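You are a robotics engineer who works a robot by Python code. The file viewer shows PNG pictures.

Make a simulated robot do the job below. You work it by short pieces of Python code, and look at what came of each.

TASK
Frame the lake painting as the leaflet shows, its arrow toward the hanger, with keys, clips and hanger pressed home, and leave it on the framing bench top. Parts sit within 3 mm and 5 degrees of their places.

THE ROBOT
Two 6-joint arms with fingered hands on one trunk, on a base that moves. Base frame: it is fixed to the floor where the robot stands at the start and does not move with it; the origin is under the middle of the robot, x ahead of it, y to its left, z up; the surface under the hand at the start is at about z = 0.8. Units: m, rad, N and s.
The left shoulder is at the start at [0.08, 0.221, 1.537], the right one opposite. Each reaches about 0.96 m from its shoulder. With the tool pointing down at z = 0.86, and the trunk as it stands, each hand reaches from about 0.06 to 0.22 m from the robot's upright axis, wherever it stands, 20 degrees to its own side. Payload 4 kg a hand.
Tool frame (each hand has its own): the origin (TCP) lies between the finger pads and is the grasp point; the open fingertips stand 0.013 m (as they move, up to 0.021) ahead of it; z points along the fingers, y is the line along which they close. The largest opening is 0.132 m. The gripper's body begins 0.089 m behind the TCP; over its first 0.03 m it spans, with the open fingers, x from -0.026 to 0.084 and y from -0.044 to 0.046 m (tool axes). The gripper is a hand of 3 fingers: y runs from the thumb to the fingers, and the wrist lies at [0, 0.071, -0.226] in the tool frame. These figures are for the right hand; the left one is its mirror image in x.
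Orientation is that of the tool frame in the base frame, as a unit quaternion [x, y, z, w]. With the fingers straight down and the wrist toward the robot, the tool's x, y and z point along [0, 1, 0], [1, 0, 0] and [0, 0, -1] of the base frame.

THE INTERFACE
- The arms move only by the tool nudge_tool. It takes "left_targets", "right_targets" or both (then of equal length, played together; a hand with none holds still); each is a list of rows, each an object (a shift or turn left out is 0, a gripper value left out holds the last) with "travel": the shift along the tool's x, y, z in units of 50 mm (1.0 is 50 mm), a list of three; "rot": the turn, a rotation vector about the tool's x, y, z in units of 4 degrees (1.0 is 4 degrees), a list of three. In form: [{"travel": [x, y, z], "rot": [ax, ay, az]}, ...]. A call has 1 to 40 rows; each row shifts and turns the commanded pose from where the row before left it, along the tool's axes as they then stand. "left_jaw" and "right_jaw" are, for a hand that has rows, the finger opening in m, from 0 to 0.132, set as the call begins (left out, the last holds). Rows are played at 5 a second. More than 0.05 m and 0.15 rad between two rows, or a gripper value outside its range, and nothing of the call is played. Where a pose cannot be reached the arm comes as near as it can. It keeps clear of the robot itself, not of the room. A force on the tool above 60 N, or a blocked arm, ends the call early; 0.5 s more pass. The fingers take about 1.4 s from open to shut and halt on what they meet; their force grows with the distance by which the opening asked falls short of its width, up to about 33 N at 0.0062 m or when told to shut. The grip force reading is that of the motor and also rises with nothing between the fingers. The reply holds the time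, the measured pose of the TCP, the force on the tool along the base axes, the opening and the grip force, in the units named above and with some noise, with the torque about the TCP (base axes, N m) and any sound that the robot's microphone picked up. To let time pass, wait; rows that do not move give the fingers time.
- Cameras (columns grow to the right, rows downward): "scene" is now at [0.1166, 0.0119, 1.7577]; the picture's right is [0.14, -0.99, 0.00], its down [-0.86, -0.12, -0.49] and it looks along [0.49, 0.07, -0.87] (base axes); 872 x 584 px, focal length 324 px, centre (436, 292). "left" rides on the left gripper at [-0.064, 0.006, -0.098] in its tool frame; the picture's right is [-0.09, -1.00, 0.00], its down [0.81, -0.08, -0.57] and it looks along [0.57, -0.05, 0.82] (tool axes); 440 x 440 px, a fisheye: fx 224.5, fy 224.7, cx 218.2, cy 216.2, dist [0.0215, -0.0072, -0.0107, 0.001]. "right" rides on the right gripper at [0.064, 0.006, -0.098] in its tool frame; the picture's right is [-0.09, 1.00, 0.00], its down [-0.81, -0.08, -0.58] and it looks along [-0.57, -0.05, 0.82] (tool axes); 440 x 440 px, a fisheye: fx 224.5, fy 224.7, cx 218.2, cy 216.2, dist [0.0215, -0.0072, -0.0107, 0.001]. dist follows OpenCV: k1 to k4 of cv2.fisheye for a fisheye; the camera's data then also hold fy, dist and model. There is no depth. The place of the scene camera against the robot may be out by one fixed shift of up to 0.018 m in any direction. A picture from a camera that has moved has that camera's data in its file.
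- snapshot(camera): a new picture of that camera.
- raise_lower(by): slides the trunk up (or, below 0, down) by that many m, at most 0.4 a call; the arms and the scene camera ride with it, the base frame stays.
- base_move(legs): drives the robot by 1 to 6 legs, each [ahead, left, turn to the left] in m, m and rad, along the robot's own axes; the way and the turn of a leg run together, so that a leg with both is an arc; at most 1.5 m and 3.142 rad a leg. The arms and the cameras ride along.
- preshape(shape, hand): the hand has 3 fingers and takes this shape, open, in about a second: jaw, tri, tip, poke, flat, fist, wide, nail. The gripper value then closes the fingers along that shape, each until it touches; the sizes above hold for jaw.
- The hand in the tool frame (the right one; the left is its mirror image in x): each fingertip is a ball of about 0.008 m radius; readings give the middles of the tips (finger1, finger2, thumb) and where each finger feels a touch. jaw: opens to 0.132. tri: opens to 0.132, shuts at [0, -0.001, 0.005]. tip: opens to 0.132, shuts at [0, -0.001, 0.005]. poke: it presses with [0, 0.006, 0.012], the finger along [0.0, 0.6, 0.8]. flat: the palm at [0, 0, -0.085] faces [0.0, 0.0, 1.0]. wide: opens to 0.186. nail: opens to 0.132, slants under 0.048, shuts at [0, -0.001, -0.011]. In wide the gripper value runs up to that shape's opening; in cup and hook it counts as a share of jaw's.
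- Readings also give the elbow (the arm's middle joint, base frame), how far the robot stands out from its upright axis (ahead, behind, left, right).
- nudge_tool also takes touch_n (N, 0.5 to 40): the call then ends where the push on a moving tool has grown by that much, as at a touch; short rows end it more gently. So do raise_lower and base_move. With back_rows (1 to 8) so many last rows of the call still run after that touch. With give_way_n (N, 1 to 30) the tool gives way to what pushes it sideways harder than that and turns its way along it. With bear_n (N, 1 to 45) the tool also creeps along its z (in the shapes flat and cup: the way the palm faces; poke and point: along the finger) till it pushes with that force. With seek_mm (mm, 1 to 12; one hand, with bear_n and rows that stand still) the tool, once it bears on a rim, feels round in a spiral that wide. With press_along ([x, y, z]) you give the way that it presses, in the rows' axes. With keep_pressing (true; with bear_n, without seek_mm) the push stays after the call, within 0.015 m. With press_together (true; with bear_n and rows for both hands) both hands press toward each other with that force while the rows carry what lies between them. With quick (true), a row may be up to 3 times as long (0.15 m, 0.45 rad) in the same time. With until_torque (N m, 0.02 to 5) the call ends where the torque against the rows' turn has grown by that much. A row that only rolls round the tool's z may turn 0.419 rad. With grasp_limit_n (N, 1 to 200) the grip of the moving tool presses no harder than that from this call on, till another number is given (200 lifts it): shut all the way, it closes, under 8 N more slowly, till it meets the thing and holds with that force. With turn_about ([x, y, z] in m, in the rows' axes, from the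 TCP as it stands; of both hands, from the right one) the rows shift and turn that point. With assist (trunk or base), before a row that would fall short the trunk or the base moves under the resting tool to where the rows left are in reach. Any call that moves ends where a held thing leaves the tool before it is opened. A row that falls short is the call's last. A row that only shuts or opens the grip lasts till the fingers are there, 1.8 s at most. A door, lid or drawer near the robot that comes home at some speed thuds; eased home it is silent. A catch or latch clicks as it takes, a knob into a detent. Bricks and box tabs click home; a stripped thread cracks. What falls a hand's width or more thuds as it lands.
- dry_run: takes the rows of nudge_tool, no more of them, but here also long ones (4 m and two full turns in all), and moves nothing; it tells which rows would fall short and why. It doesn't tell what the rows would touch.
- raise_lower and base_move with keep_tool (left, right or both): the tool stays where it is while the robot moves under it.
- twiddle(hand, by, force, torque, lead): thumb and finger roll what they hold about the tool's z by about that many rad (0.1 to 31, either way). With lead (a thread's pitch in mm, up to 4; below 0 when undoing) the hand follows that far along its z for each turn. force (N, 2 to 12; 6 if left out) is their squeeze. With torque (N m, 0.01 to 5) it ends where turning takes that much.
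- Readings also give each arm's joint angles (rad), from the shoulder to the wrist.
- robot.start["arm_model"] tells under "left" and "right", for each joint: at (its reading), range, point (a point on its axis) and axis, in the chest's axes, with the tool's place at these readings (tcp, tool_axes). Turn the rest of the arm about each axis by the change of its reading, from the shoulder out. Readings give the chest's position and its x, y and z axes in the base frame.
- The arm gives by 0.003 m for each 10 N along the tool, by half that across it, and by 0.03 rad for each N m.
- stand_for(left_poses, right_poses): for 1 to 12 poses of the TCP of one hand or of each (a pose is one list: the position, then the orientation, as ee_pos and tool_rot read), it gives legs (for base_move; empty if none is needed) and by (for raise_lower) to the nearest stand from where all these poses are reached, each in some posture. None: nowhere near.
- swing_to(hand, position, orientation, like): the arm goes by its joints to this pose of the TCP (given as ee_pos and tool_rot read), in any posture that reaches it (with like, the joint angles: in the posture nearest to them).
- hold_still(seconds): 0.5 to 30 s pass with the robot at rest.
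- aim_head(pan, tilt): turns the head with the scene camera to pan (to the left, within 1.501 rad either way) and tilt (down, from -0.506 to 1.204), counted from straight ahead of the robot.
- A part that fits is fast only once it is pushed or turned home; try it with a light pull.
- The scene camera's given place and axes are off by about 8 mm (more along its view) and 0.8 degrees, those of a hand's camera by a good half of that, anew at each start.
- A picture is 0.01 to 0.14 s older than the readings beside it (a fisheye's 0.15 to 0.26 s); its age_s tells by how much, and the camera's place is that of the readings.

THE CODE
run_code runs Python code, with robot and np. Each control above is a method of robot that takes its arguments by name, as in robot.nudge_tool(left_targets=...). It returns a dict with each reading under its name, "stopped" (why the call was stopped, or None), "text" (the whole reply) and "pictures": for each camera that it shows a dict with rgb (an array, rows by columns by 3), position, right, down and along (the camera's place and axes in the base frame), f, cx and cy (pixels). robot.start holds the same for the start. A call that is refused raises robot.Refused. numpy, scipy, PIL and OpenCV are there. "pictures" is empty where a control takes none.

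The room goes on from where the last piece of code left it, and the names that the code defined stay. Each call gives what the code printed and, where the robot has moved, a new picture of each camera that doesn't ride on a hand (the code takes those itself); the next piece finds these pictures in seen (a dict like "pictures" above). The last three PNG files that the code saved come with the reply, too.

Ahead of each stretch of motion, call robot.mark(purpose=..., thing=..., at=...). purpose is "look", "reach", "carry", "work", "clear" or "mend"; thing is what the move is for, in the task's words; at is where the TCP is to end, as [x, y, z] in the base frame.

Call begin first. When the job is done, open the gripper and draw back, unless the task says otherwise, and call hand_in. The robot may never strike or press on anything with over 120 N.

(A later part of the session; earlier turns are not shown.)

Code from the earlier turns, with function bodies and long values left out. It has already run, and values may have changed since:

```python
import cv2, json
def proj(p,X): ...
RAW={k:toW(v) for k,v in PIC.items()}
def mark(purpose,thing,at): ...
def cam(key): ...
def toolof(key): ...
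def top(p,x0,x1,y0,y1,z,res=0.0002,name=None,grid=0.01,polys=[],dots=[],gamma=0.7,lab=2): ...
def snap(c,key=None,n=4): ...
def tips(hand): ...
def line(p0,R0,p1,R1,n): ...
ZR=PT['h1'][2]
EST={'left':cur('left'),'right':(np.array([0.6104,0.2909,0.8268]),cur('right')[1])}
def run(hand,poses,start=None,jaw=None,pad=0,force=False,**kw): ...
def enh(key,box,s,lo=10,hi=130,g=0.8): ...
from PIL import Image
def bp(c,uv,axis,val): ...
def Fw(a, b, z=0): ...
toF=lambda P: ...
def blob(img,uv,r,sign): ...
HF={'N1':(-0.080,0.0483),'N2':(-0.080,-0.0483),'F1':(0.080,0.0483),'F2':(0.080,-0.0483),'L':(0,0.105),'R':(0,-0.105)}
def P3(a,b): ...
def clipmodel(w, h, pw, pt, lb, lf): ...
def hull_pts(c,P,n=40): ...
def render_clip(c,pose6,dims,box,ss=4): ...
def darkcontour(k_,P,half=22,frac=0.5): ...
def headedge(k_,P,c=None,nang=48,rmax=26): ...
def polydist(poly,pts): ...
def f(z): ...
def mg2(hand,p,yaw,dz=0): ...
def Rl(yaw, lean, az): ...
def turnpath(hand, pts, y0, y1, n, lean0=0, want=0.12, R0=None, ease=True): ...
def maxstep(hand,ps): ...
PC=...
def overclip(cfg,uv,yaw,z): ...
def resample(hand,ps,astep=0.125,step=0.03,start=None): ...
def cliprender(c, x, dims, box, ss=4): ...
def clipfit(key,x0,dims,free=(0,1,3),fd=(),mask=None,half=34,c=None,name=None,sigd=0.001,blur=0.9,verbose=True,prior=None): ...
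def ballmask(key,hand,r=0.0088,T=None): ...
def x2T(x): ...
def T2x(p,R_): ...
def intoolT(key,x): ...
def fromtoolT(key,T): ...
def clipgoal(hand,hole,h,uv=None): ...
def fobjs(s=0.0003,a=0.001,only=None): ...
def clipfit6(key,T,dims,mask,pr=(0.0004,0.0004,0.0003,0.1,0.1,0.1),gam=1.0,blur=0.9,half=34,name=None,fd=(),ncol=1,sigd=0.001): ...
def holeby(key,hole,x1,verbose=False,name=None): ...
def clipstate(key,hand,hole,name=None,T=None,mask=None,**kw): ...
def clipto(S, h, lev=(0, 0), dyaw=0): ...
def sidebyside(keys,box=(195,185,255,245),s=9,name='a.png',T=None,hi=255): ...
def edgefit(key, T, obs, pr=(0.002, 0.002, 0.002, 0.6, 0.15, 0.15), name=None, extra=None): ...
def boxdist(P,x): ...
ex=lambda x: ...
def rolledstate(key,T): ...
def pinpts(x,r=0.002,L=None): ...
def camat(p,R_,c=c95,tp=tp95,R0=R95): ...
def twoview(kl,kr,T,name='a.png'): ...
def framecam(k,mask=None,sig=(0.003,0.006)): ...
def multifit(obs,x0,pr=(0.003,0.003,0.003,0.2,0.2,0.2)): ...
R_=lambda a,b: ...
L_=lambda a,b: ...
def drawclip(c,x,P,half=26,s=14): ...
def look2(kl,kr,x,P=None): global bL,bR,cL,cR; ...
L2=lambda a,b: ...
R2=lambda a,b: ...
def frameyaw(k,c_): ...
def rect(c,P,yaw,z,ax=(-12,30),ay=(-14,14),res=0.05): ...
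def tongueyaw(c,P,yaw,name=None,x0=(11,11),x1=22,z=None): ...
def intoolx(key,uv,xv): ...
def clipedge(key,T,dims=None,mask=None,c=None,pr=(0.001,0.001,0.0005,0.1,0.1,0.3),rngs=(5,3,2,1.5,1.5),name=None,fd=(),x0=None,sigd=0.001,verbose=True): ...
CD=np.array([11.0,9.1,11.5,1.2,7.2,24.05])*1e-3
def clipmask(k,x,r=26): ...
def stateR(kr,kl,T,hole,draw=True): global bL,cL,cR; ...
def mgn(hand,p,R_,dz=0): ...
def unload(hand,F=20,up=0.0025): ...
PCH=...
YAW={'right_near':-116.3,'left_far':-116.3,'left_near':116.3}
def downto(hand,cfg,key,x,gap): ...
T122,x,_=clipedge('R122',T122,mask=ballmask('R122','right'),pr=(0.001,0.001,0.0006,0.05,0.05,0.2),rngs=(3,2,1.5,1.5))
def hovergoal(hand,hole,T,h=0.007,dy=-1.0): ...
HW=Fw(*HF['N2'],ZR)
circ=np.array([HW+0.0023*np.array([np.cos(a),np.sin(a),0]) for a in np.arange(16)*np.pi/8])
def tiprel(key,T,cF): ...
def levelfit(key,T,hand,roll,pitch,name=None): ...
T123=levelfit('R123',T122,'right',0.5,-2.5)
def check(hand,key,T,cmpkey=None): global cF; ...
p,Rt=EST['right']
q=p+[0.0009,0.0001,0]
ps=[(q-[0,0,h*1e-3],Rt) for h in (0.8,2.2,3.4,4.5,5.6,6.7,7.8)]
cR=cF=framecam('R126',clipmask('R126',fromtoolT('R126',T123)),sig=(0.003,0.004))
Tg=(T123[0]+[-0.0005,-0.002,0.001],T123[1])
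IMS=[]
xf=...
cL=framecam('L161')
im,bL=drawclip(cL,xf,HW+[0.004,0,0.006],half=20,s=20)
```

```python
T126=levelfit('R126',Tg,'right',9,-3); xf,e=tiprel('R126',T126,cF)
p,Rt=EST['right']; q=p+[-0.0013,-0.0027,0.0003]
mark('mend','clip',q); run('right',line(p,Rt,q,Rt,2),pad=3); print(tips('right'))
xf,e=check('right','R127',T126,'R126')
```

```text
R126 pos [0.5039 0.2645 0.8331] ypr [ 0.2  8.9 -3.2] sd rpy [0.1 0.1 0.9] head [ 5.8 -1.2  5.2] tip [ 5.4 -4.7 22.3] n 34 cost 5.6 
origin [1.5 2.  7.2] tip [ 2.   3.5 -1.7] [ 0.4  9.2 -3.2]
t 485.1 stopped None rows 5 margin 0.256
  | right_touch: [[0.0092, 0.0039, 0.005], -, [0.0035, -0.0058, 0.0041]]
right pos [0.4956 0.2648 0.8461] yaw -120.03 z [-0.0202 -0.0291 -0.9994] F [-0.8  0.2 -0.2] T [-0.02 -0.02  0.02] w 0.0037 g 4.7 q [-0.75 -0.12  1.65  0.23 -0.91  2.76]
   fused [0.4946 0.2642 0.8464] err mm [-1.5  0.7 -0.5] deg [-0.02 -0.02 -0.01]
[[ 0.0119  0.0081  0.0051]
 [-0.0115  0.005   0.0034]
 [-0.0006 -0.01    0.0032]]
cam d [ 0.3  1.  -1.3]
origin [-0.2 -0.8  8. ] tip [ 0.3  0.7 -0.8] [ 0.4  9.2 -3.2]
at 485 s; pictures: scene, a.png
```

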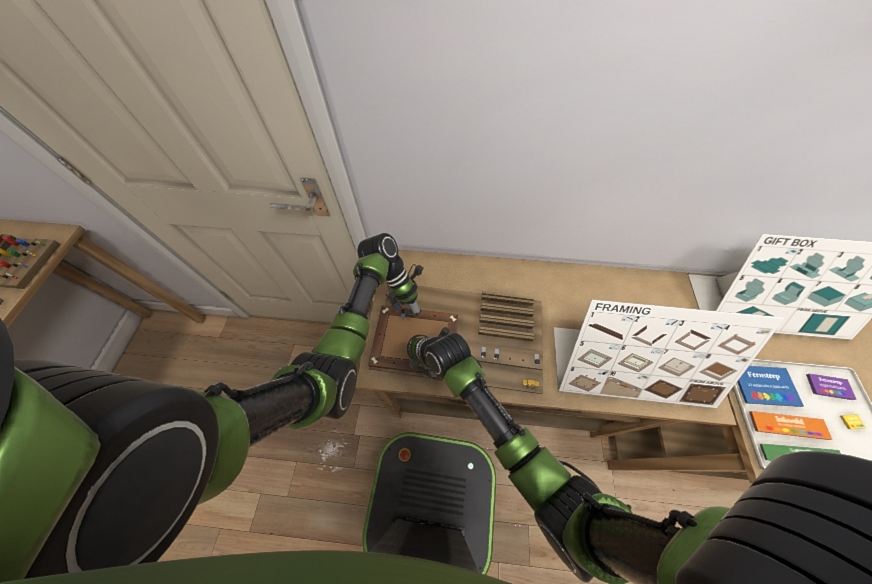

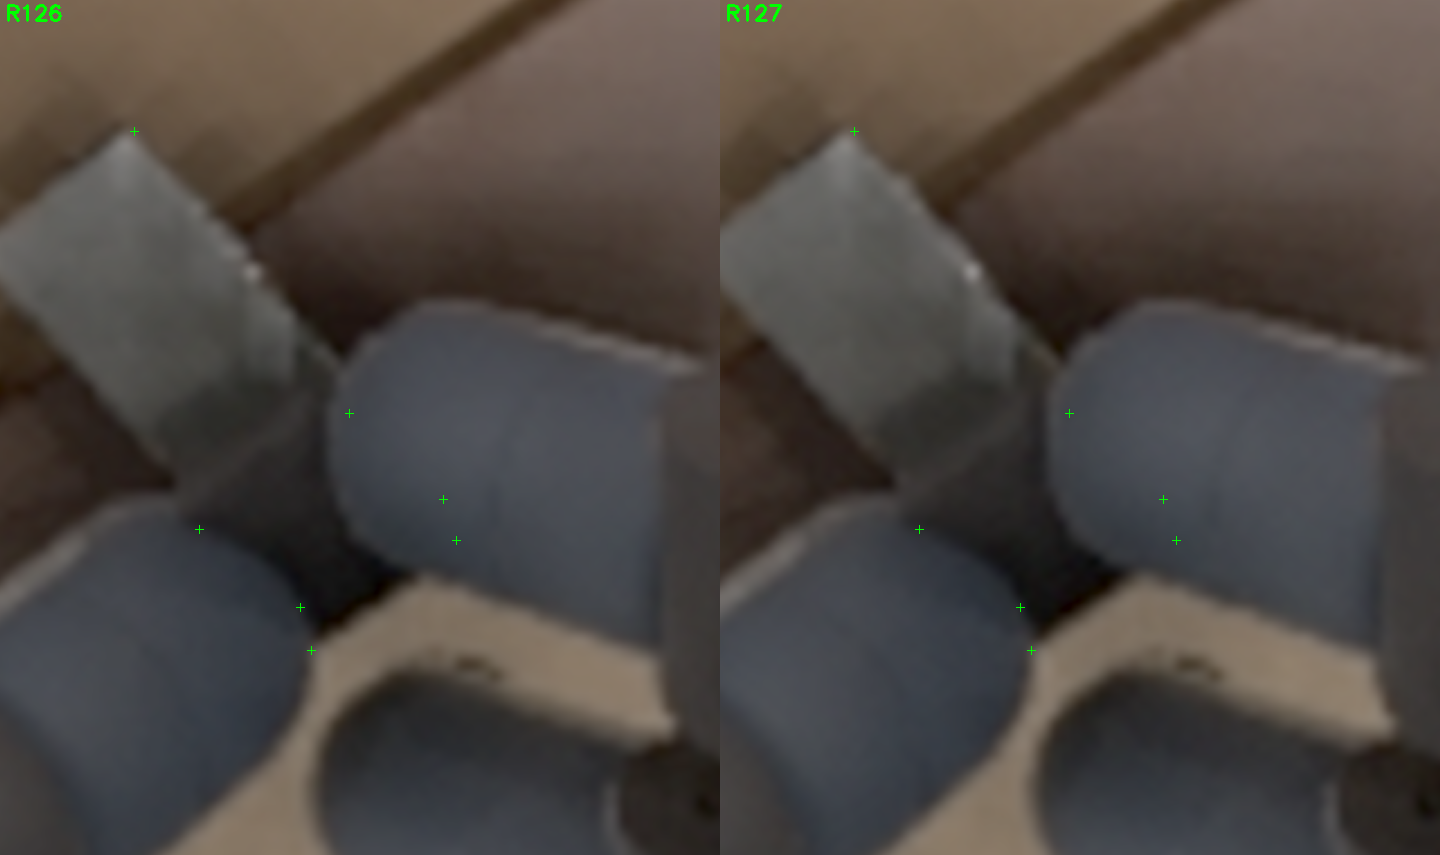

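```python
xf,e=check('right','R128',T126,'R127')
Tn,xf2=stateR('R128',None,T126,'N2')
print(tips('right').round(4)); print(PC,PCH,YAW,CD)
```

```text
cam d [ 0.3  1.  -1.3]
origin [-0.2 -0.8  8. ] tip [ 0.3  0.7 -0.8] [ 0.4  9.2 -3.2]
R128 pos [0.5002 0.2627 0.8337] ypr [-0.7  8.8 -5.9] sd rpy [3.9 3.  1. ] head [ 6.  -1.2  4.5] tip [ 6.3 -5.  21.6] n 34 cost 4.8 
cam d [ 0.3  1.  -1.3] origin [ 0.4 -0.9  8.8] tip [ 1.3  0.5 -0.1] [-0.6  9.1 -5.8]
[[ 0.0119  0.0081  0.0051]
 [-0.0115  0.005   0.0034]
 [-0.0006 -0.01    0.0032]]
{'left_far': array([ 0.006 , -0.0003,  0.007 ]), 'left_near': array([-0.006 , -0.0003,  0.007 ]), 'right_near': array([ 0.006 , -0.0003,  0.007 ]), 'right_far': array([-0.006 , -0.0003,  0.007 ])} {'right_near': array([0.0061, 0.0002, 0.005 ]), 'left_far': array([ 0.0062, -0.0002,  0.005 ]), 'left_near': array([-0.0061,  0.0002,  0.005 ])} {'right_near': -116.3, 'left_far': -116.3, 'left_near': 116.3} [0.011  0.0091 0.0115 0.0012 0.0072 0.0241]
at 485 s; pictures: a.png, b.png
```

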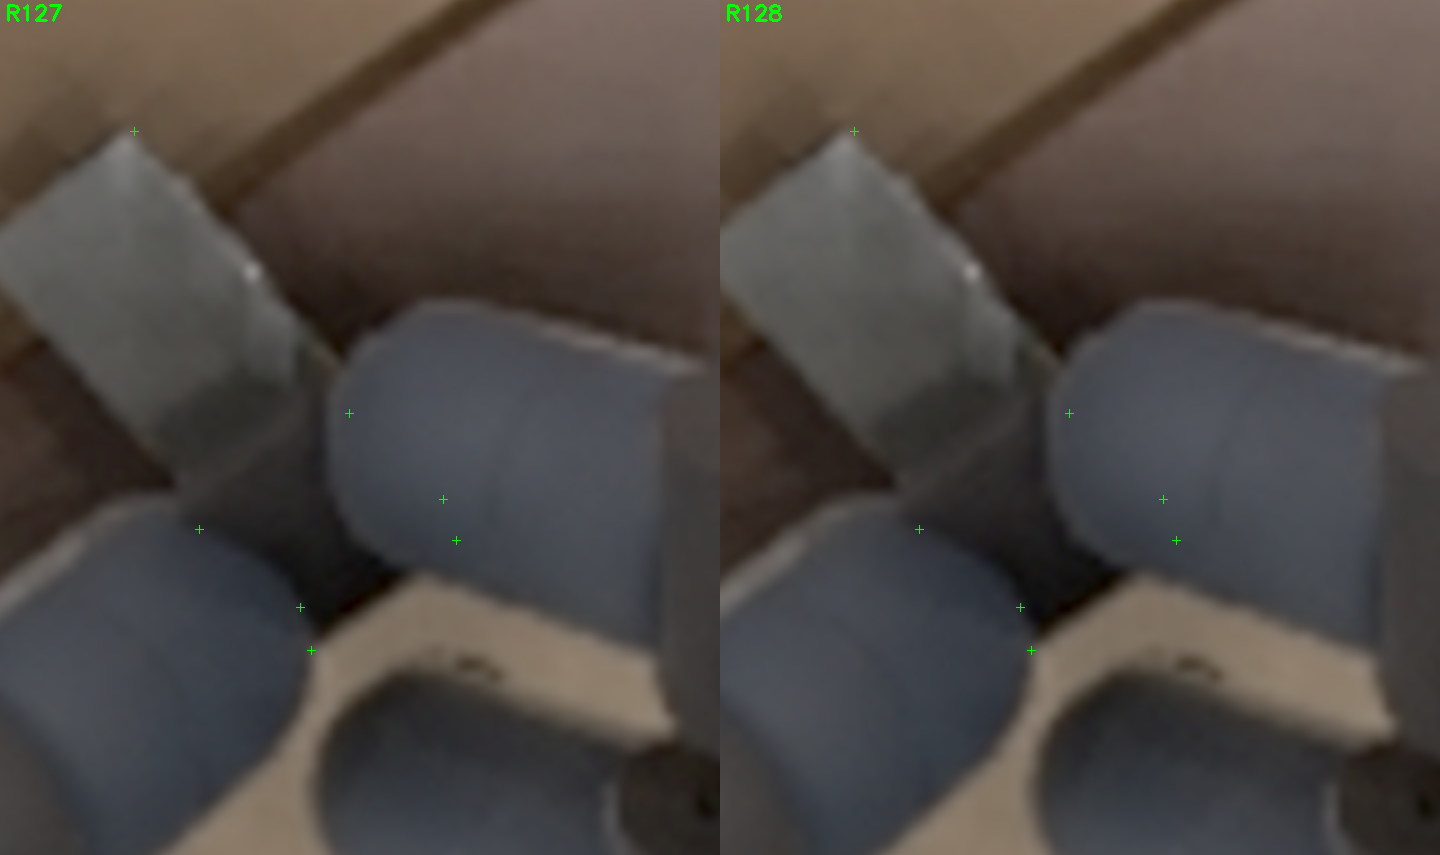

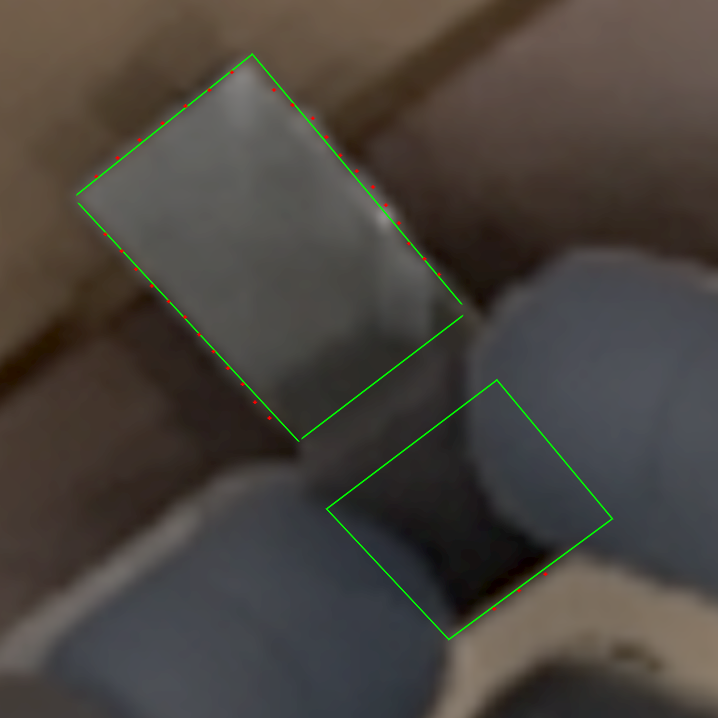

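```python
p,Rt=EST['right']
g=p+[-0.0002,-0.0006,-0.004]
mark('carry','clip',g)
ps=[(p+[-0.0002,-0.0005,-0.0005],Rt),(p+[-0.0002,-0.0006,-0.0015],Rt),(p+[-0.0002,-0.0006,-0.0028],Rt),(g,Rt)]
r=run('right',ps,pad=3,touch_n=3)
xf,e=check('right','R129',T126,'R128')
Tn,xf2=stateR('R129',None,T126,'N2')
print(tips('right').round(4))
```

```text
t 486.8 stopped None rows 7 margin 0.259
  | right_touch: [[0.0087, 0.0056, 0.0043], -, [0.003, -0.0064, 0.0042]]
right pos [0.4943 0.2632 0.8421] yaw -120.14 z [-0.0221 -0.0285 -0.9994] F [-0.4  1.   2.5] T [ 0.02 -0.04  0.  ] w 0.0042 g 3.9 q [-0.75 -0.12  1.64  0.24 -0.9   2.75]
   fused [0.4948 0.2627 0.8423] err mm [-1.2 -0.2 -0.6] deg [ 0.1   0.01 -0.03]
cam d [-1.4  0.7 -1.2]
origin [-0.3 -2.2  4.1] tip [ 0.2 -0.8 -4.8] [ 0.4  9.4 -3.2]
R129 pos [0.502  0.2613 0.8293] ypr [  1.4  10.1 -11. ] sd rpy [4.  3.7 1.3] head [ 5.7 -0.6  4.9] tip [ 7.  -5.6 21.7] n 30 cost 8.6 
cam d [-1.4  0.7 -1.1] origin [ 0.4 -2.5  4.5] tip [ 2.  -0.8 -4.1] [  1.6  10.4 -11. ]
[[ 0.0117  0.0079  0.0047]
 [-0.0115  0.005   0.0034]
 [-0.0006 -0.0107  0.0037]]
at 487 s; pictures: scene, a.png, b.png
```

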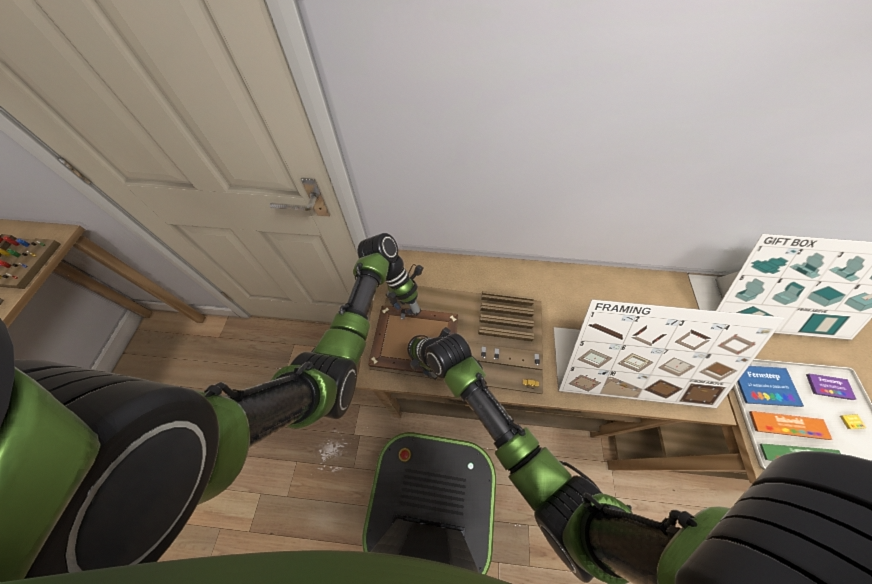

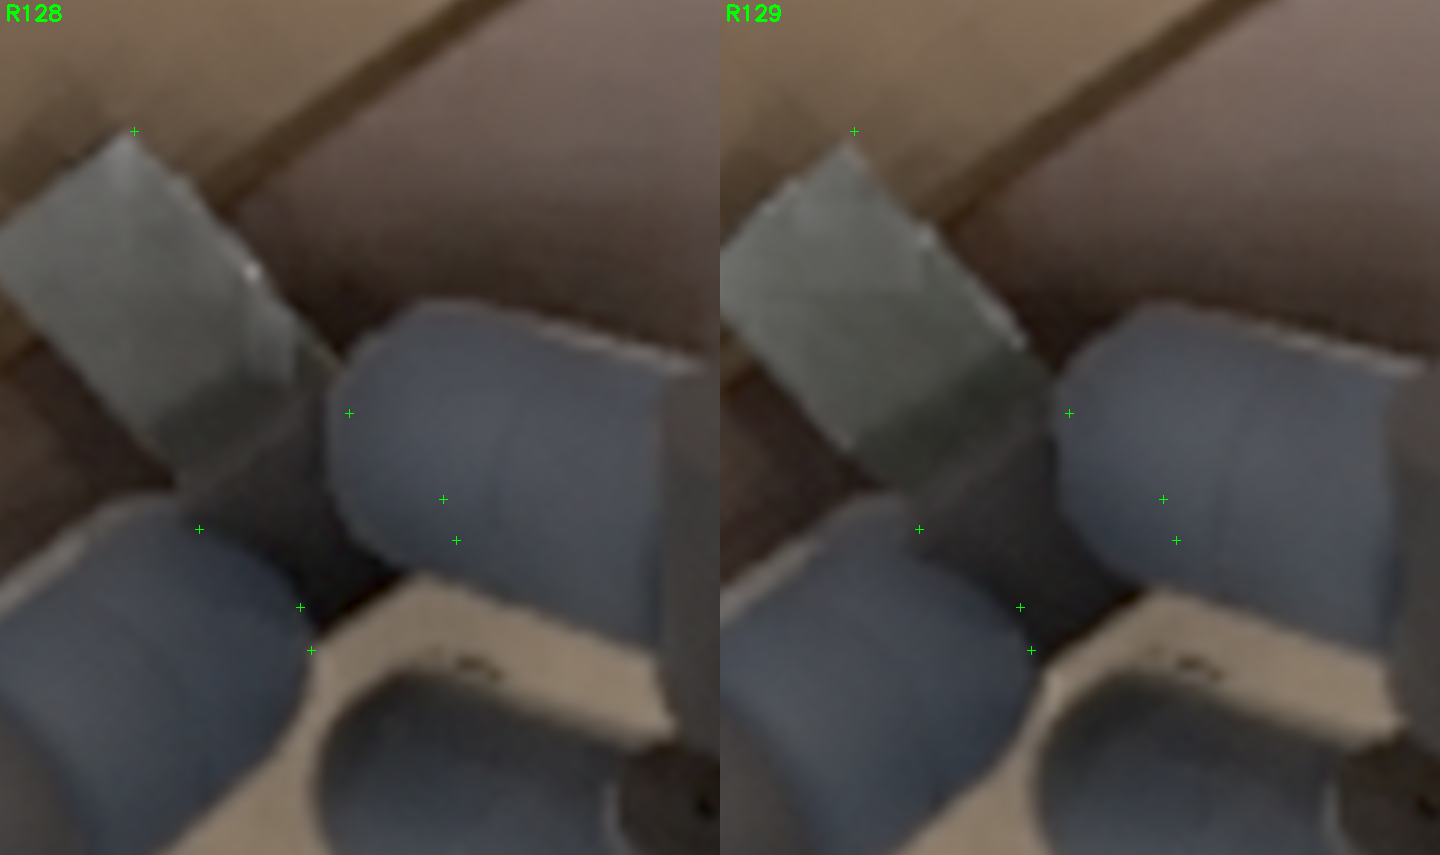

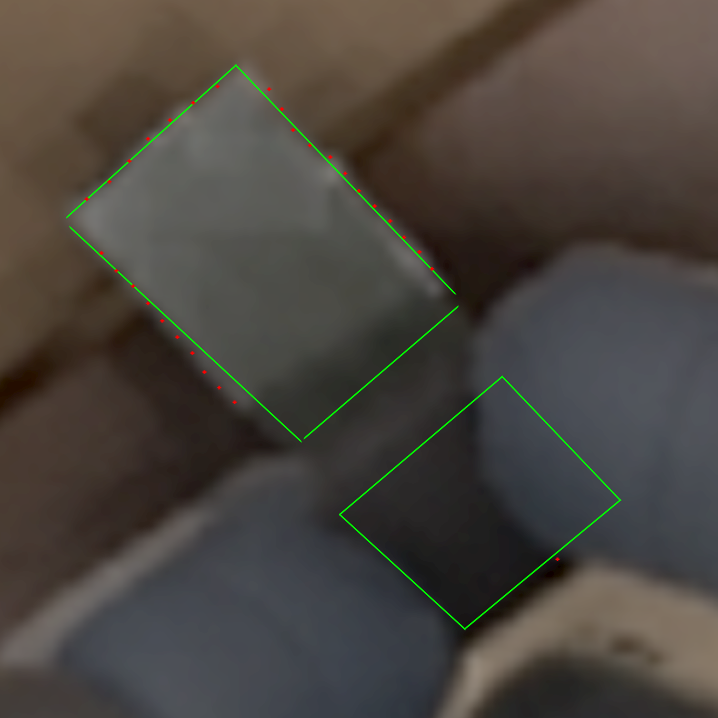

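```python
c=snap('left','L162',n=8)
uv=proj(c,HW); print(uv, np.linalg.norm(c['position']-HW))
Image.fromarray(cv2.resize(c['rgb'],None,fx=2,fy=2,interpolation=cv2.INTER_CUBIC)).save('a.png')
Image.fromarray(cv2.resize(cam('R129')['rgb'],None,fx=2,fy=2,interpolation=cv2.INTER_CUBIC)).save('b.png')
sidebyside(['R126','R128','R129'],box=(180,140,260,235),s=8,name='c.png')
```

```text
[368.1318 277.5764] 0.25336416778918325
at 487 s; pictures: a.png, b.png, c.png
```

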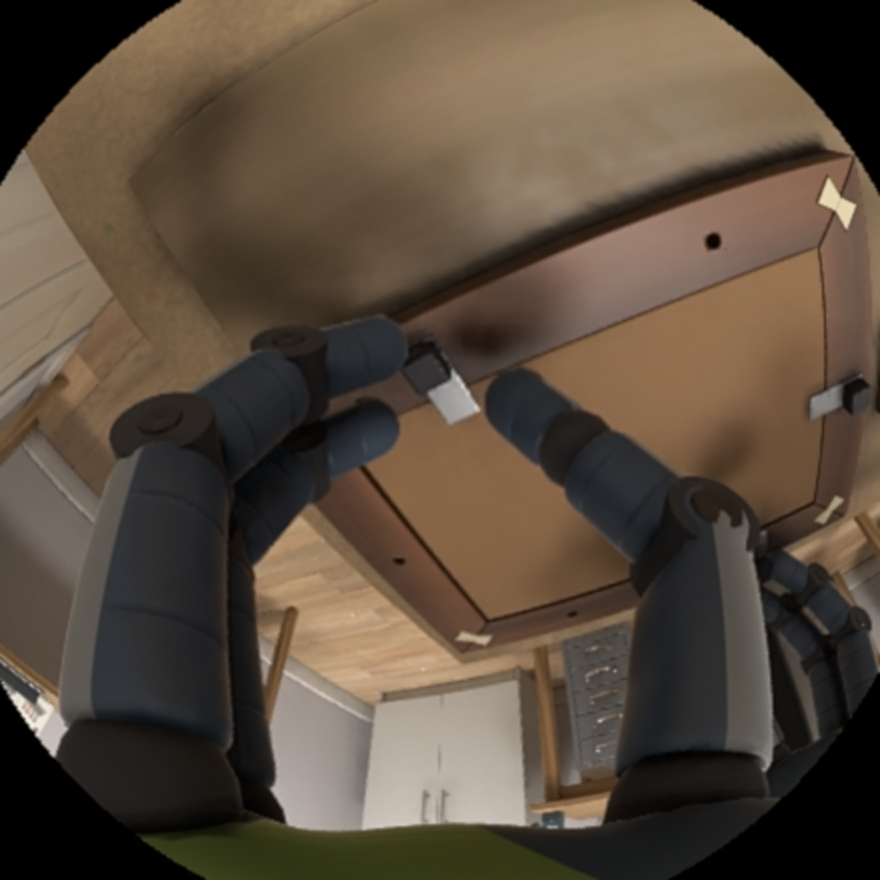

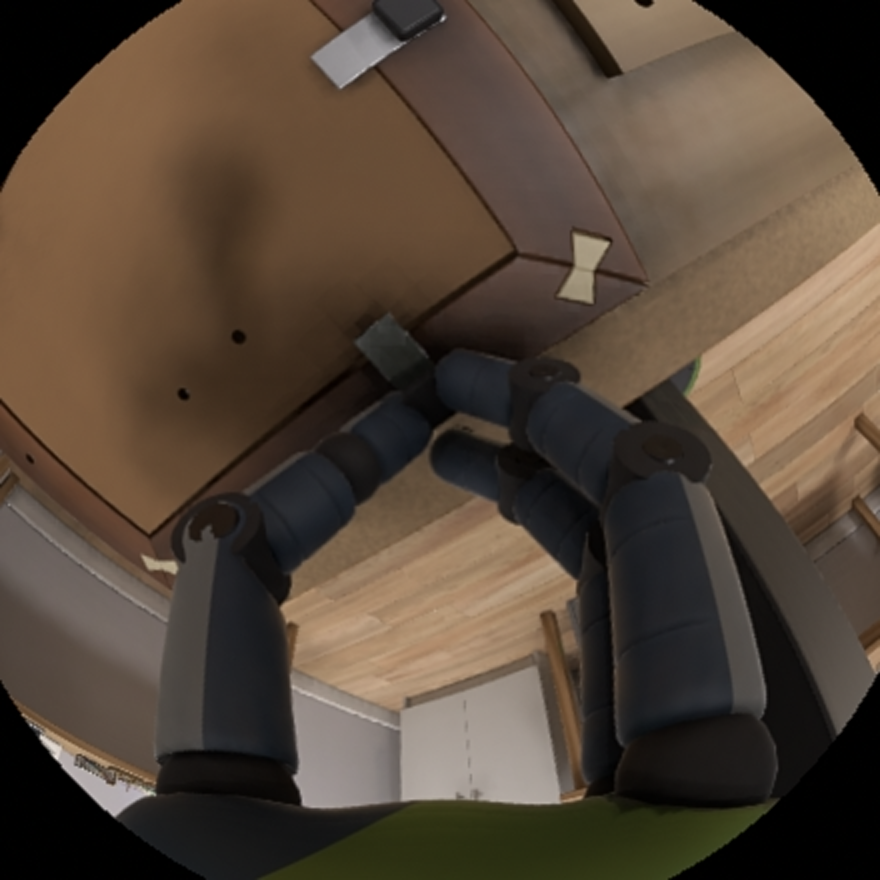

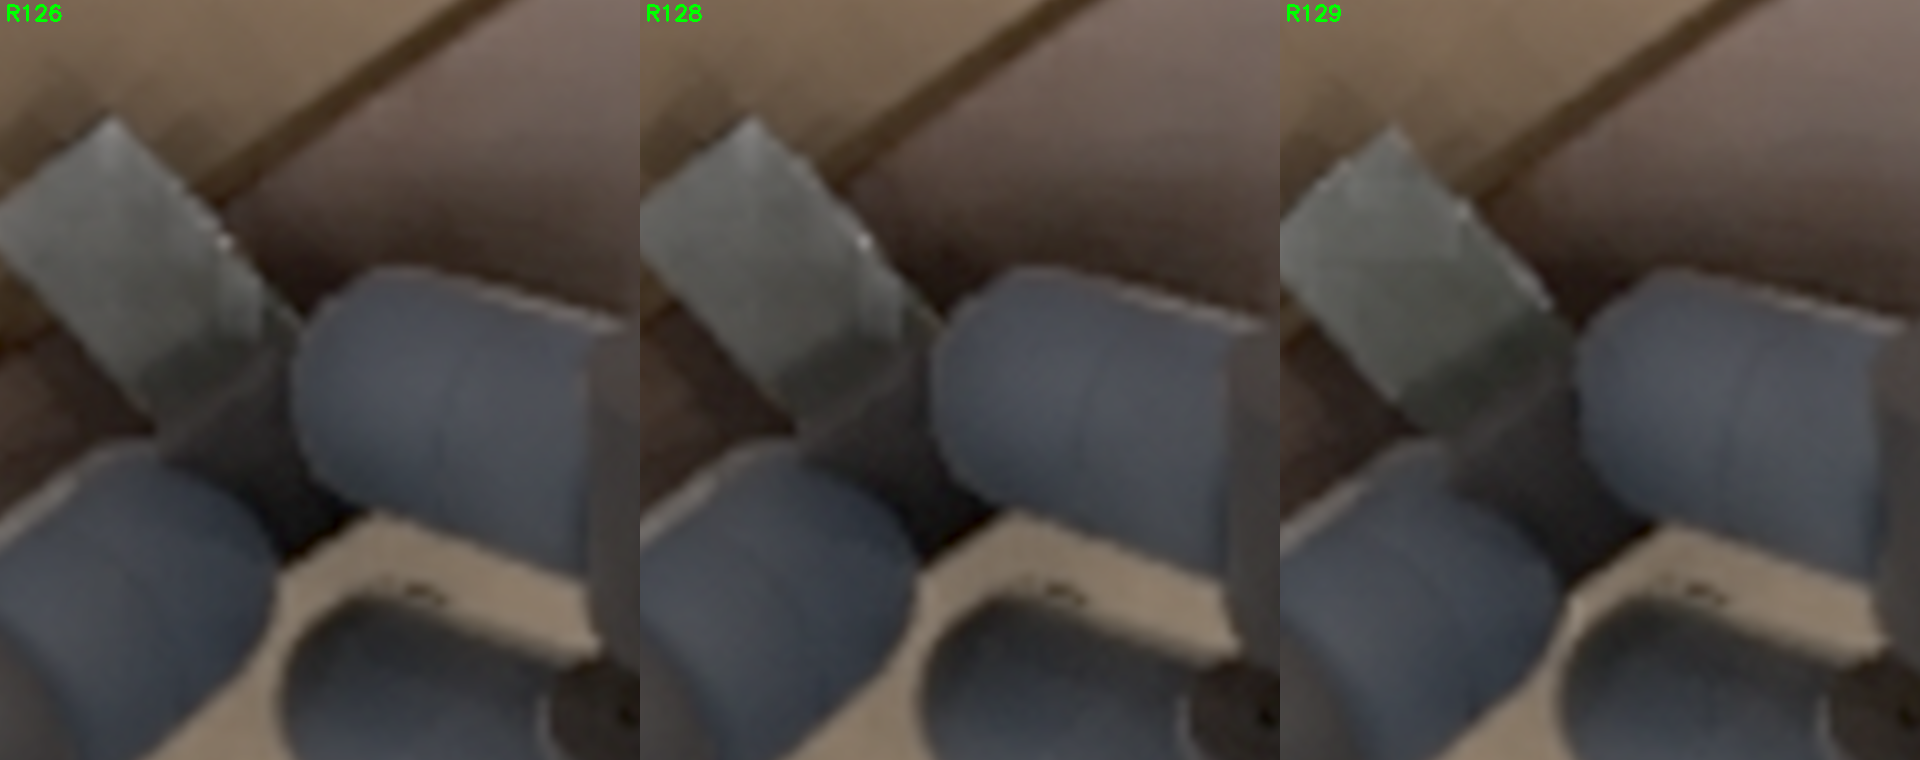

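```python
IMS=[]
for x_,lab in ((np.r_[0,0,0.002,0,0,0],'up2'),(np.r_[0,0,0.003,0,-0.1,0],'up3 roll-'),(np.r_[0,0,0.003,0,0.1,0],'up3 roll+')):
    x0=fromtoolT('R129',T126)+x_
    Tn,x,_=clipedge('R129',None,x0=x0,mask=ballmask('R129','right'),pr=(0.002,0.002,0.002,0.15,0.15,0.2),rngs=(6,4,3,2,1.5,1.5),name='')
    tiprel('R129',Tn,cF)
Image.fromarray(np.hstack([cv2.resize(i,None,fx=0.85,fy=0.85) for i in IMS])).save('a.png')
Image.fromarray(np.hstack([enh(k,(170,145,240,225),13,15,120,0.8) for k in ('R128','R129')])).save('b.png')
```

```text
R129 pos [0.5024 0.2606 0.8335] ypr [ 0.2 10.3 -8.1] sd rpy [4.5 2.8 1.2] head [ 6.8 -0.4  0.7] tip [ 7.4 -4.9 17.6] n 35 cost 6.3 
origin [ 0.9 -3.2  8.7] tip [ 2.1 -1.5 -0.1] [ 0.3 10.6 -8. ]
R129 pos [0.5025 0.2606 0.8336] ypr [ 0.2  8.6 -8.1] sd rpy [4.4 2.7 1.2] head [ 6.7 -0.5  0.5] tip [ 7.6 -4.6 17.5] n 35 cost 6.3 
origin [ 0.9 -3.2  8.8] tip [ 2.1 -1.8  0. ] [ 0.4  8.9 -8. ]
R129 pos [0.5026 0.2606 0.8336] ypr [-0.3 11.8 -8.7] sd rpy [4.5 2.8 1.1] head [ 6.9 -0.2  0.6] tip [ 7.5 -5.2 17.3] n 35 cost 5.8 
origin [ 1.  -3.1  8.9] tip [ 2.3 -1.3  0.2] [-0.2 12.2 -8.6]
at 487 s; pictures: a.png, b.png
```

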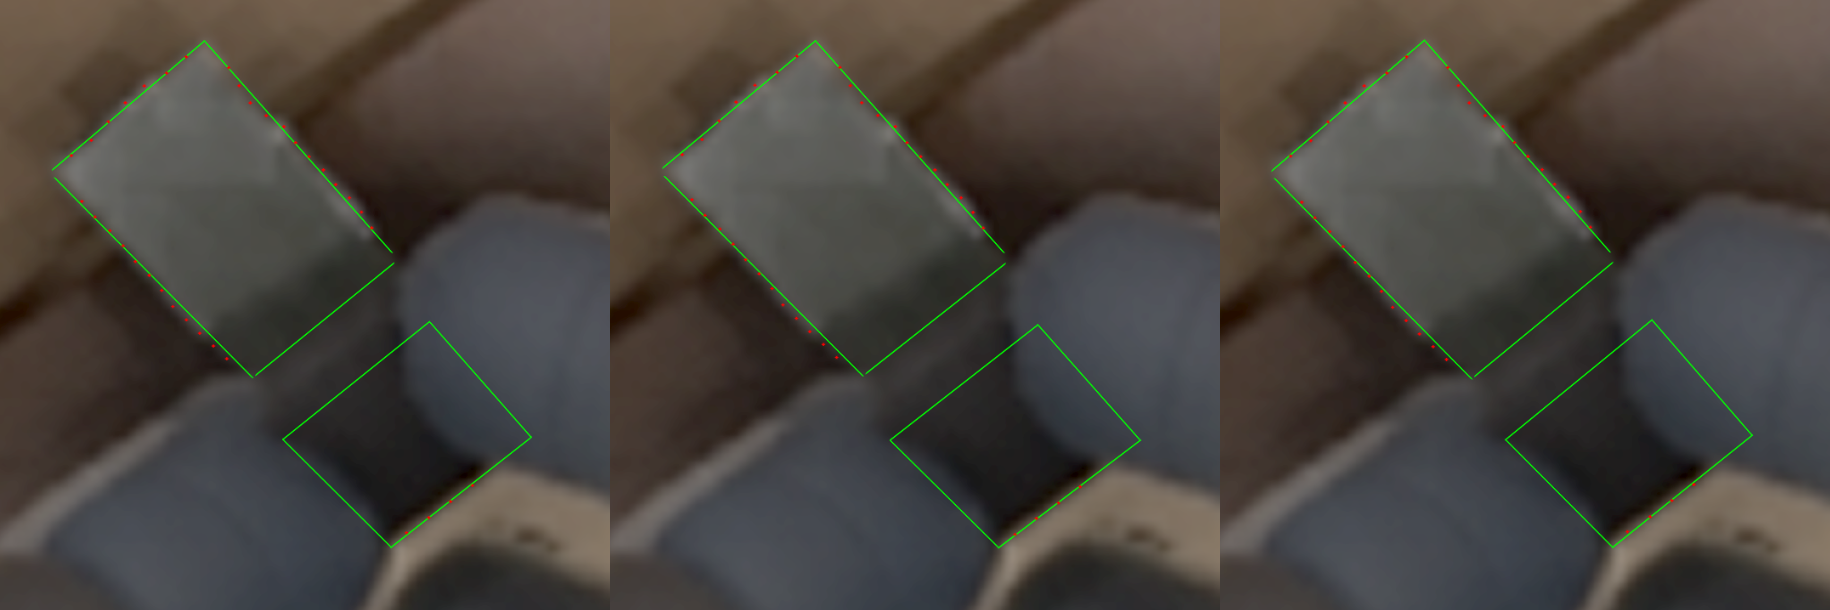

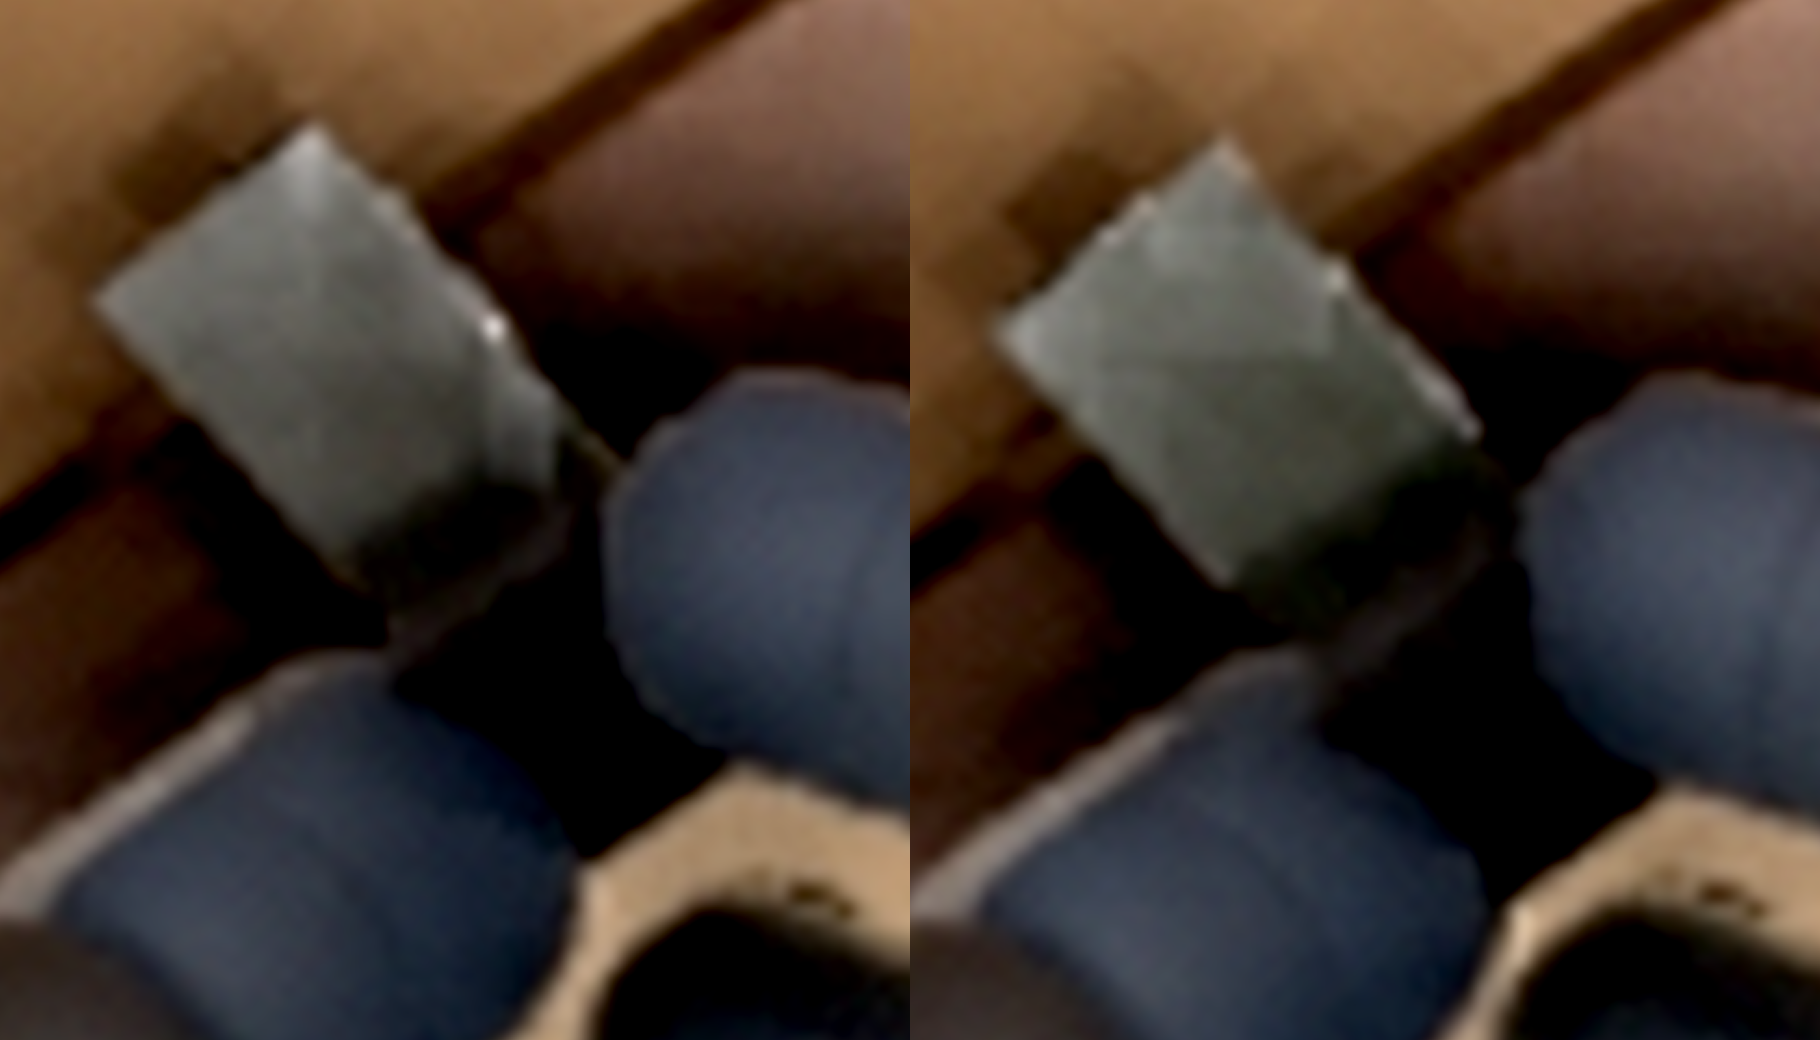

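```python
ks=[k for k in RAW if k[0]=='R' and k[1:].isdigit() and int(k[1:])>=112]
for k in ks:
    tp,Rt=toolof(k); print(k,tp.round(4),round(np.degrees(np.arctan2(Rt[1,1],Rt[0,1])),1),proj(cam(k),HW).round(0))
```

```text
R112 [0.5551 0.0383 0.834 ] -116.2 [ 81. 328.]
R113 [0.5563 0.0373 0.8545] -116.2 [ 86. 315.]
R114 [0.5777 0.2026 0.8514] -26.0 [ 69. 179.]
R115 [0.5776 0.2025 0.8513] -26.0 [ 69. 179.]
R116 [0.578  0.2028 0.8432] -26.1 [ 64. 186.]
R117 [0.5782 0.2033 0.8414] -26.2 [ 63. 188.]
R118 [0.578  0.2045 0.8356] -28.5 [ 62. 200.]
R119 [ 0.5561 -0.0038  0.8511] -116.6 [ 72. 323.]
R120 [ 0.5564 -0.0007  0.8347] -116.4 [ 69. 333.]
R121 [ 0.556  -0.0001  0.8332] -116.5 [ 69. 334.]
R122 [0.5568 0.0009 0.8539] -116.6 [ 75. 321.]
R123 [0.4933 0.2678 0.8521] -120.0 [215. 178.]
R124 [0.494  0.2655 0.85  ] -120.1 [213. 182.]
R125 [0.4979 0.2652 0.8467] -120.1 [216. 190.]
R126 [0.4979 0.2652 0.8467] -120.1 [216. 190.]
R127 [0.4937 0.2635 0.8466] -120.1 [210. 186.]
R128 [0.4937 0.2635 0.8466] -120.1 [210. 186.]
R129 [0.4952 0.2622 0.8425] -120.1 [210. 193.]
at 487 s; pictures: none, as the robot has not moved
```

```python
CF={}
for k in ('R112','R113','R114','R115','R116','R117','R118','R119','R122','R123','R124','R125','R128','R129'):
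    try:
        c_=framecam(k,None,sig=(0.003,0.004)) if int(k[1:])<123 else framecam(k,clipmask(k,fromtoolT(k,T126)),sig=(0.003,0.004)); CF[k]=c_
    except Exception as ex: print(k,ex); continue
    out=[]
    for nm,(a,b),r_ in (('N2',HF['N2'],0.0034),('N1',HF['N1'],0.0034),('H1',(-0.0359,-0.0165),0.0021),('H2',(-0.0358,0.0132),0.0021)):
        P=Fw(a,b,ZR); uv=proj(c_,P); D=np.linalg.norm(P-c_['position'])
        if np.hypot(*(uv-218))>215 or uv.min()<10 or uv.max()>428: continue
        try:
            q=blob(c_['rgb'],uv,225*r_/D+2.2,-1); out.append('%s %s'%(nm,((toF(bp(c_,q,2,ZR))-[a,b])*1e3).round(1)))
        except Exception as ex: pass
    print(k,'cam d',((c_['position']-cam(k)['position'])*1e3).round(1),out)
ims=[top(CF[k],0.478,0.56,0.19,0.335,ZR,res=0.00016,polys=[circ]+[np.array([Fw(a,b,ZR) for a,b in ((-0.09375,-0.11875),(0.09375,-0.11875),(0.09375,0.11875),(-0.09375,0.11875))]),np.array([Fw(a,b,ZR) for a,b in ((-0.0663,-0.0913),(0.0663,-0.0913),(0.0663,0.0913),(-0.0663,0.0913))])],dots=[Fw(-0.0359,-0.0165,ZR),Fw(-0.0358,0.0132,ZR)],grid=0) for k in ('R114','R118','R123','R129')]
Image.fromarray(np.vstack([np.hstack(ims[:2]),np.hstack(ims[2:])])).save('a.png')
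```

```text
R112 cam d [-0.1 -1.1 -0.7] ['N2 [-3.5 19. ]', 'N1 [ 1.5 -5.1]', 'H1 [0.1 0.3]', 'H2 [0.4 0.3]']
R113 cam d [-2.3  0.2  0.4] ['N2 [-2.  25.9]', 'N1 [-0.1  0.9]', 'H1 [ 0.1 -0.4]', 'H2 [-0.2  0.1]']
R114 cam d [ 0.1  0.8 -1.8] ['N2 [ 0.1 -0.5]', 'H1 [-0.3  0. ]']
R115 cam d [ 0.2  0.8 -1.7] ['N2 [ 0.1 -0.5]', 'H1 [-0.3  0.1]']
R116 cam d [-0.8  0.9 -1.9] ['N2 [ 0.1 -0.3]', 'H1 [-0.3  0.2]']
R117 cam d [-0.9  0.2 -2.2] ['N2 [ 0.1 -0.3]', 'H1 [-0.3  0.2]']
R118 cam d [-0.3 -0.6 -0.3] ['N2 [ 0.1 -0.4]', 'H1 [-0.3 -0. ]']
R119 cam d [ 1.8 -6.5  0.9] ['N2 [-0.7  6.9]', 'N1 [0.1 9. ]', 'H1 [1.9 5.7]', 'H2 [1.9 7.4]']
R122 cam d [ 0.6 -5.9  1.3] ['N2 [-0.1  4.5]', 'N1 [-0.1  9.2]', 'H1 [1.6 4.4]', 'H2 [1.4 6.2]']
R123 cam d [-0.4  2.9 -1.3] ['N2 [-0.8 -3.1]', 'N1 [-2.1  4.1]', 'H1 [-0.2  1.3]', 'H2 [-0.4  1.1]']
R124 cam d [-0.2  2.1 -1. ] ['N2 [ 1.2 -6.5]', 'N1 [-6.1  9.6]', 'H1 [-0.1  0.8]', 'H2 [-0.3  0.8]']
R125 cam d [-2.4  2.1 -2.2] ['N2 [-4.1  6.5]', 'N1 [-1.6  4. ]', 'H1 [0.  0.8]', 'H2 [-0.2  0.7]']
R128 cam d [ 0.3  1.  -1.3] ['N2 [-6.4  4.4]', 'N1 [-3.4  2.4]', 'H1 [0.2 1.1]', 'H2 [0.1 1.1]']
R129 cam d [-1.4  0.7 -1.1] ['N2 [-7.1  1.4]', 'N1 [-2.3 -4.7]', 'H1 [0.  0.4]', 'H2 [-0.2  0.5]']
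at 487 s; pictures: a.png
```

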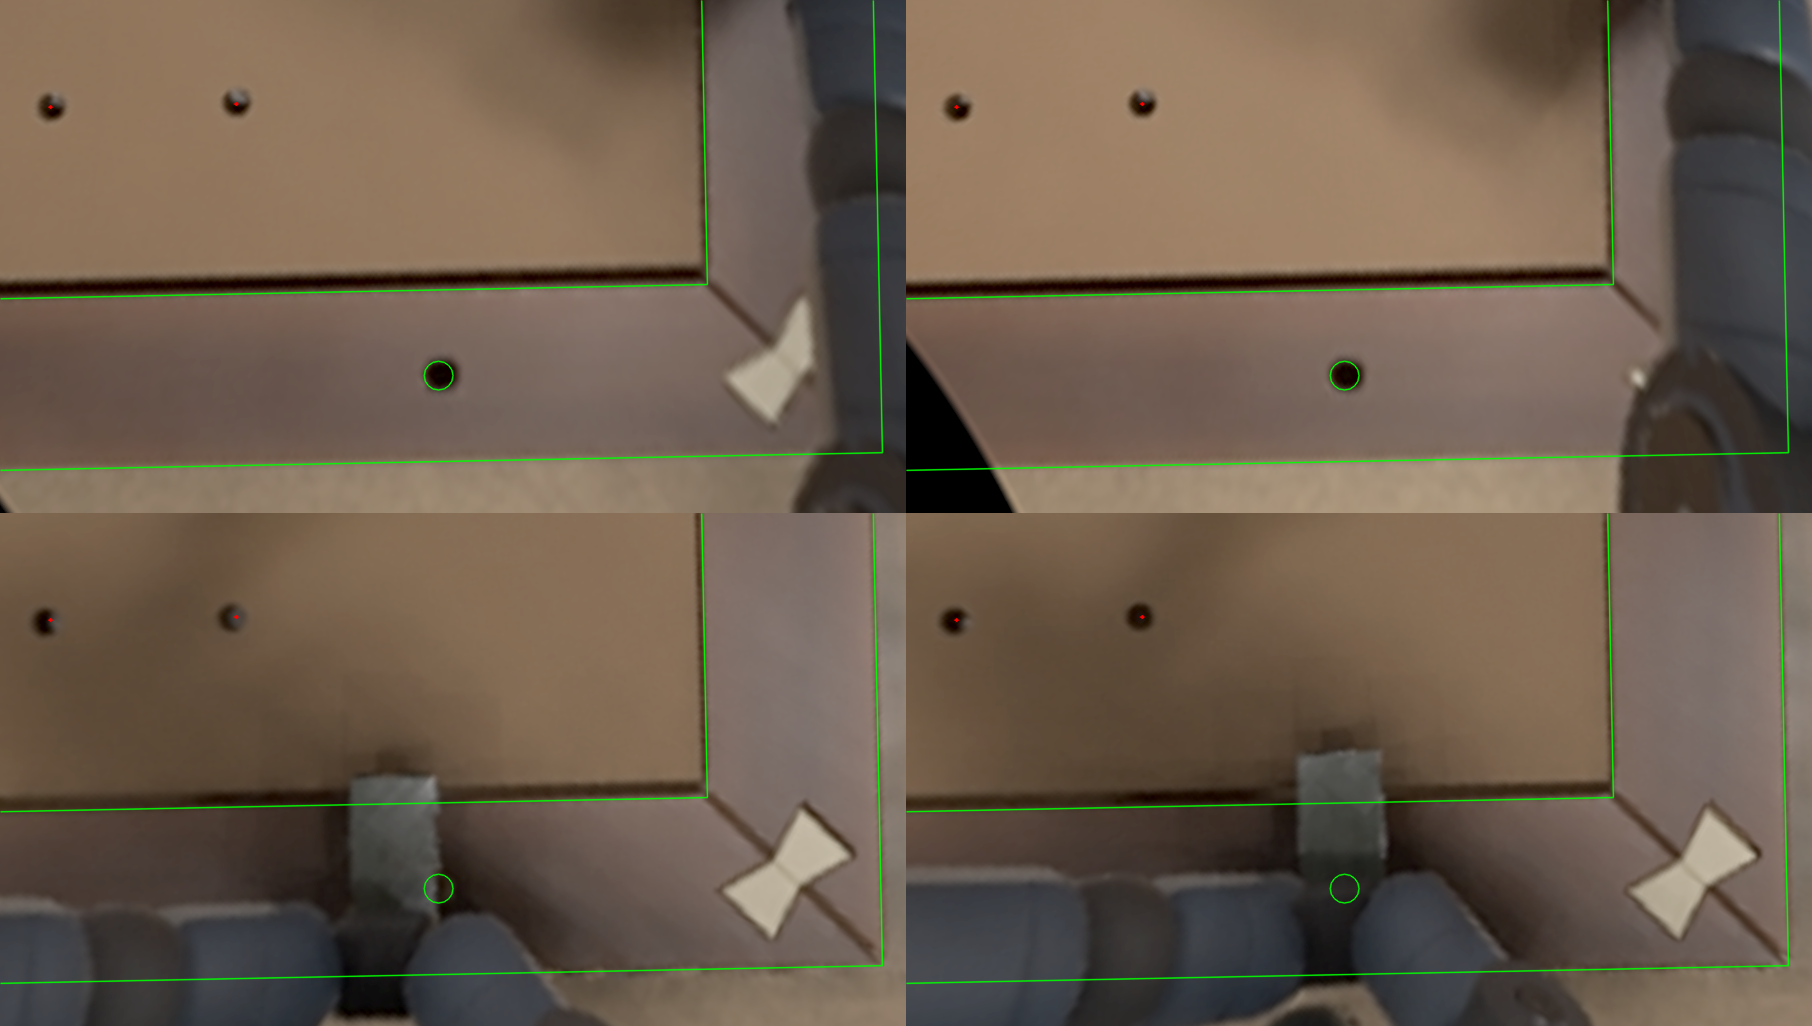

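```python
x0=fromtoolT('R129',T126)+np.r_[0,0,0.003,0,0,0]
T129,x,_=clipedge('R129',None,x0=x0,mask=ballmask('R129','right'),pr=(0.002,0.002,0.002,0.15,0.15,0.2),rngs=(6,4,3,2,1.5,1.5))
p,Rt=EST['right']
g=p+[-0.0015,0.0007,0.0015]
mark('mend','clip',g)
r=run('right',[(p+[0,0,0.0015],Rt),(g,Rt)],pad=3)
xf,e=check('right','R130',T129,'R129')
Tn,xf2=stateR('R130',None,T129,'N2')
def holecheck(c_):
    out=[]
    for nm,(a,b),r_ in (('H1',(-0.0359,-0.0165),0.0021),('H2',(-0.0358,0.0132),0.0021)):
        P=Fw(a,b,ZR); uv=proj(c_,P); D=np.linalg.norm(P-c_['position']); q=blob(c_['rgb'],uv,225*r_/D+2.2,-1); out.append('%s %s'%(nm,((toF(bp(c_,q,2,ZR))-[a,b])*1e3).round(1)))
    print(out)
holecheck(cF)
print(tips('right').round(4))
```

```text
R129 pos [0.5025 0.2606 0.8336] ypr [-0.  10.2 -8.4] sd rpy [4.5 2.7 1.2] head [ 6.8 -0.4  0.5] tip [ 7.5 -4.9 17.4] n 35 cost 5.8 
t 487.9 stopped None rows 5 margin 0.257
  | right_touch: [[0.0089, 0.0047, 0.0038], -, [0.0027, -0.0052, 0.0032]]
right pos [0.4935 0.2649 0.8435] yaw -120.14 z [-0.0202 -0.0291 -0.9994] F [-1.  -0.4 -0.3] T [ 0.03  0.01 -0.02] w 0.0043 g 4.9 q [-0.75 -0.12  1.65  0.23 -0.9   2.76]
   fused [0.4935 0.2644 0.8432] err mm [-0.8  0.8 -1.2] deg [-0.02 -0.08 -0.01]
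cam d [-1.2 -0.  -1.1]
origin [-0.6 -2.2  9.4] tip [ 0.7 -0.6  0.6] [ 0.1 10.5 -8.3]
R130 pos [0.5012 0.2622 0.834 ] ypr [-2.  11.3 -9.4] sd rpy [3.7 2.2 1. ] head [ 7.  -0.3  0.7] tip [ 7.9 -5.3 17.5] n 34 cost 3.6 
cam d [-1.2 -0.  -1.1] origin [-0.3 -2.3  9.3] tip [ 1.2 -0.5  0.6] [-1.9 11.6 -9.3]
['H1 [-0.2  0.5]', 'H2 [-0.3  0.3]']
[[ 0.0117  0.0079  0.0047]
 [-0.0115  0.005   0.0034]
 [-0.0006 -0.0107  0.0037]]
at 488 s; pictures: scene, a.png, b.png
```

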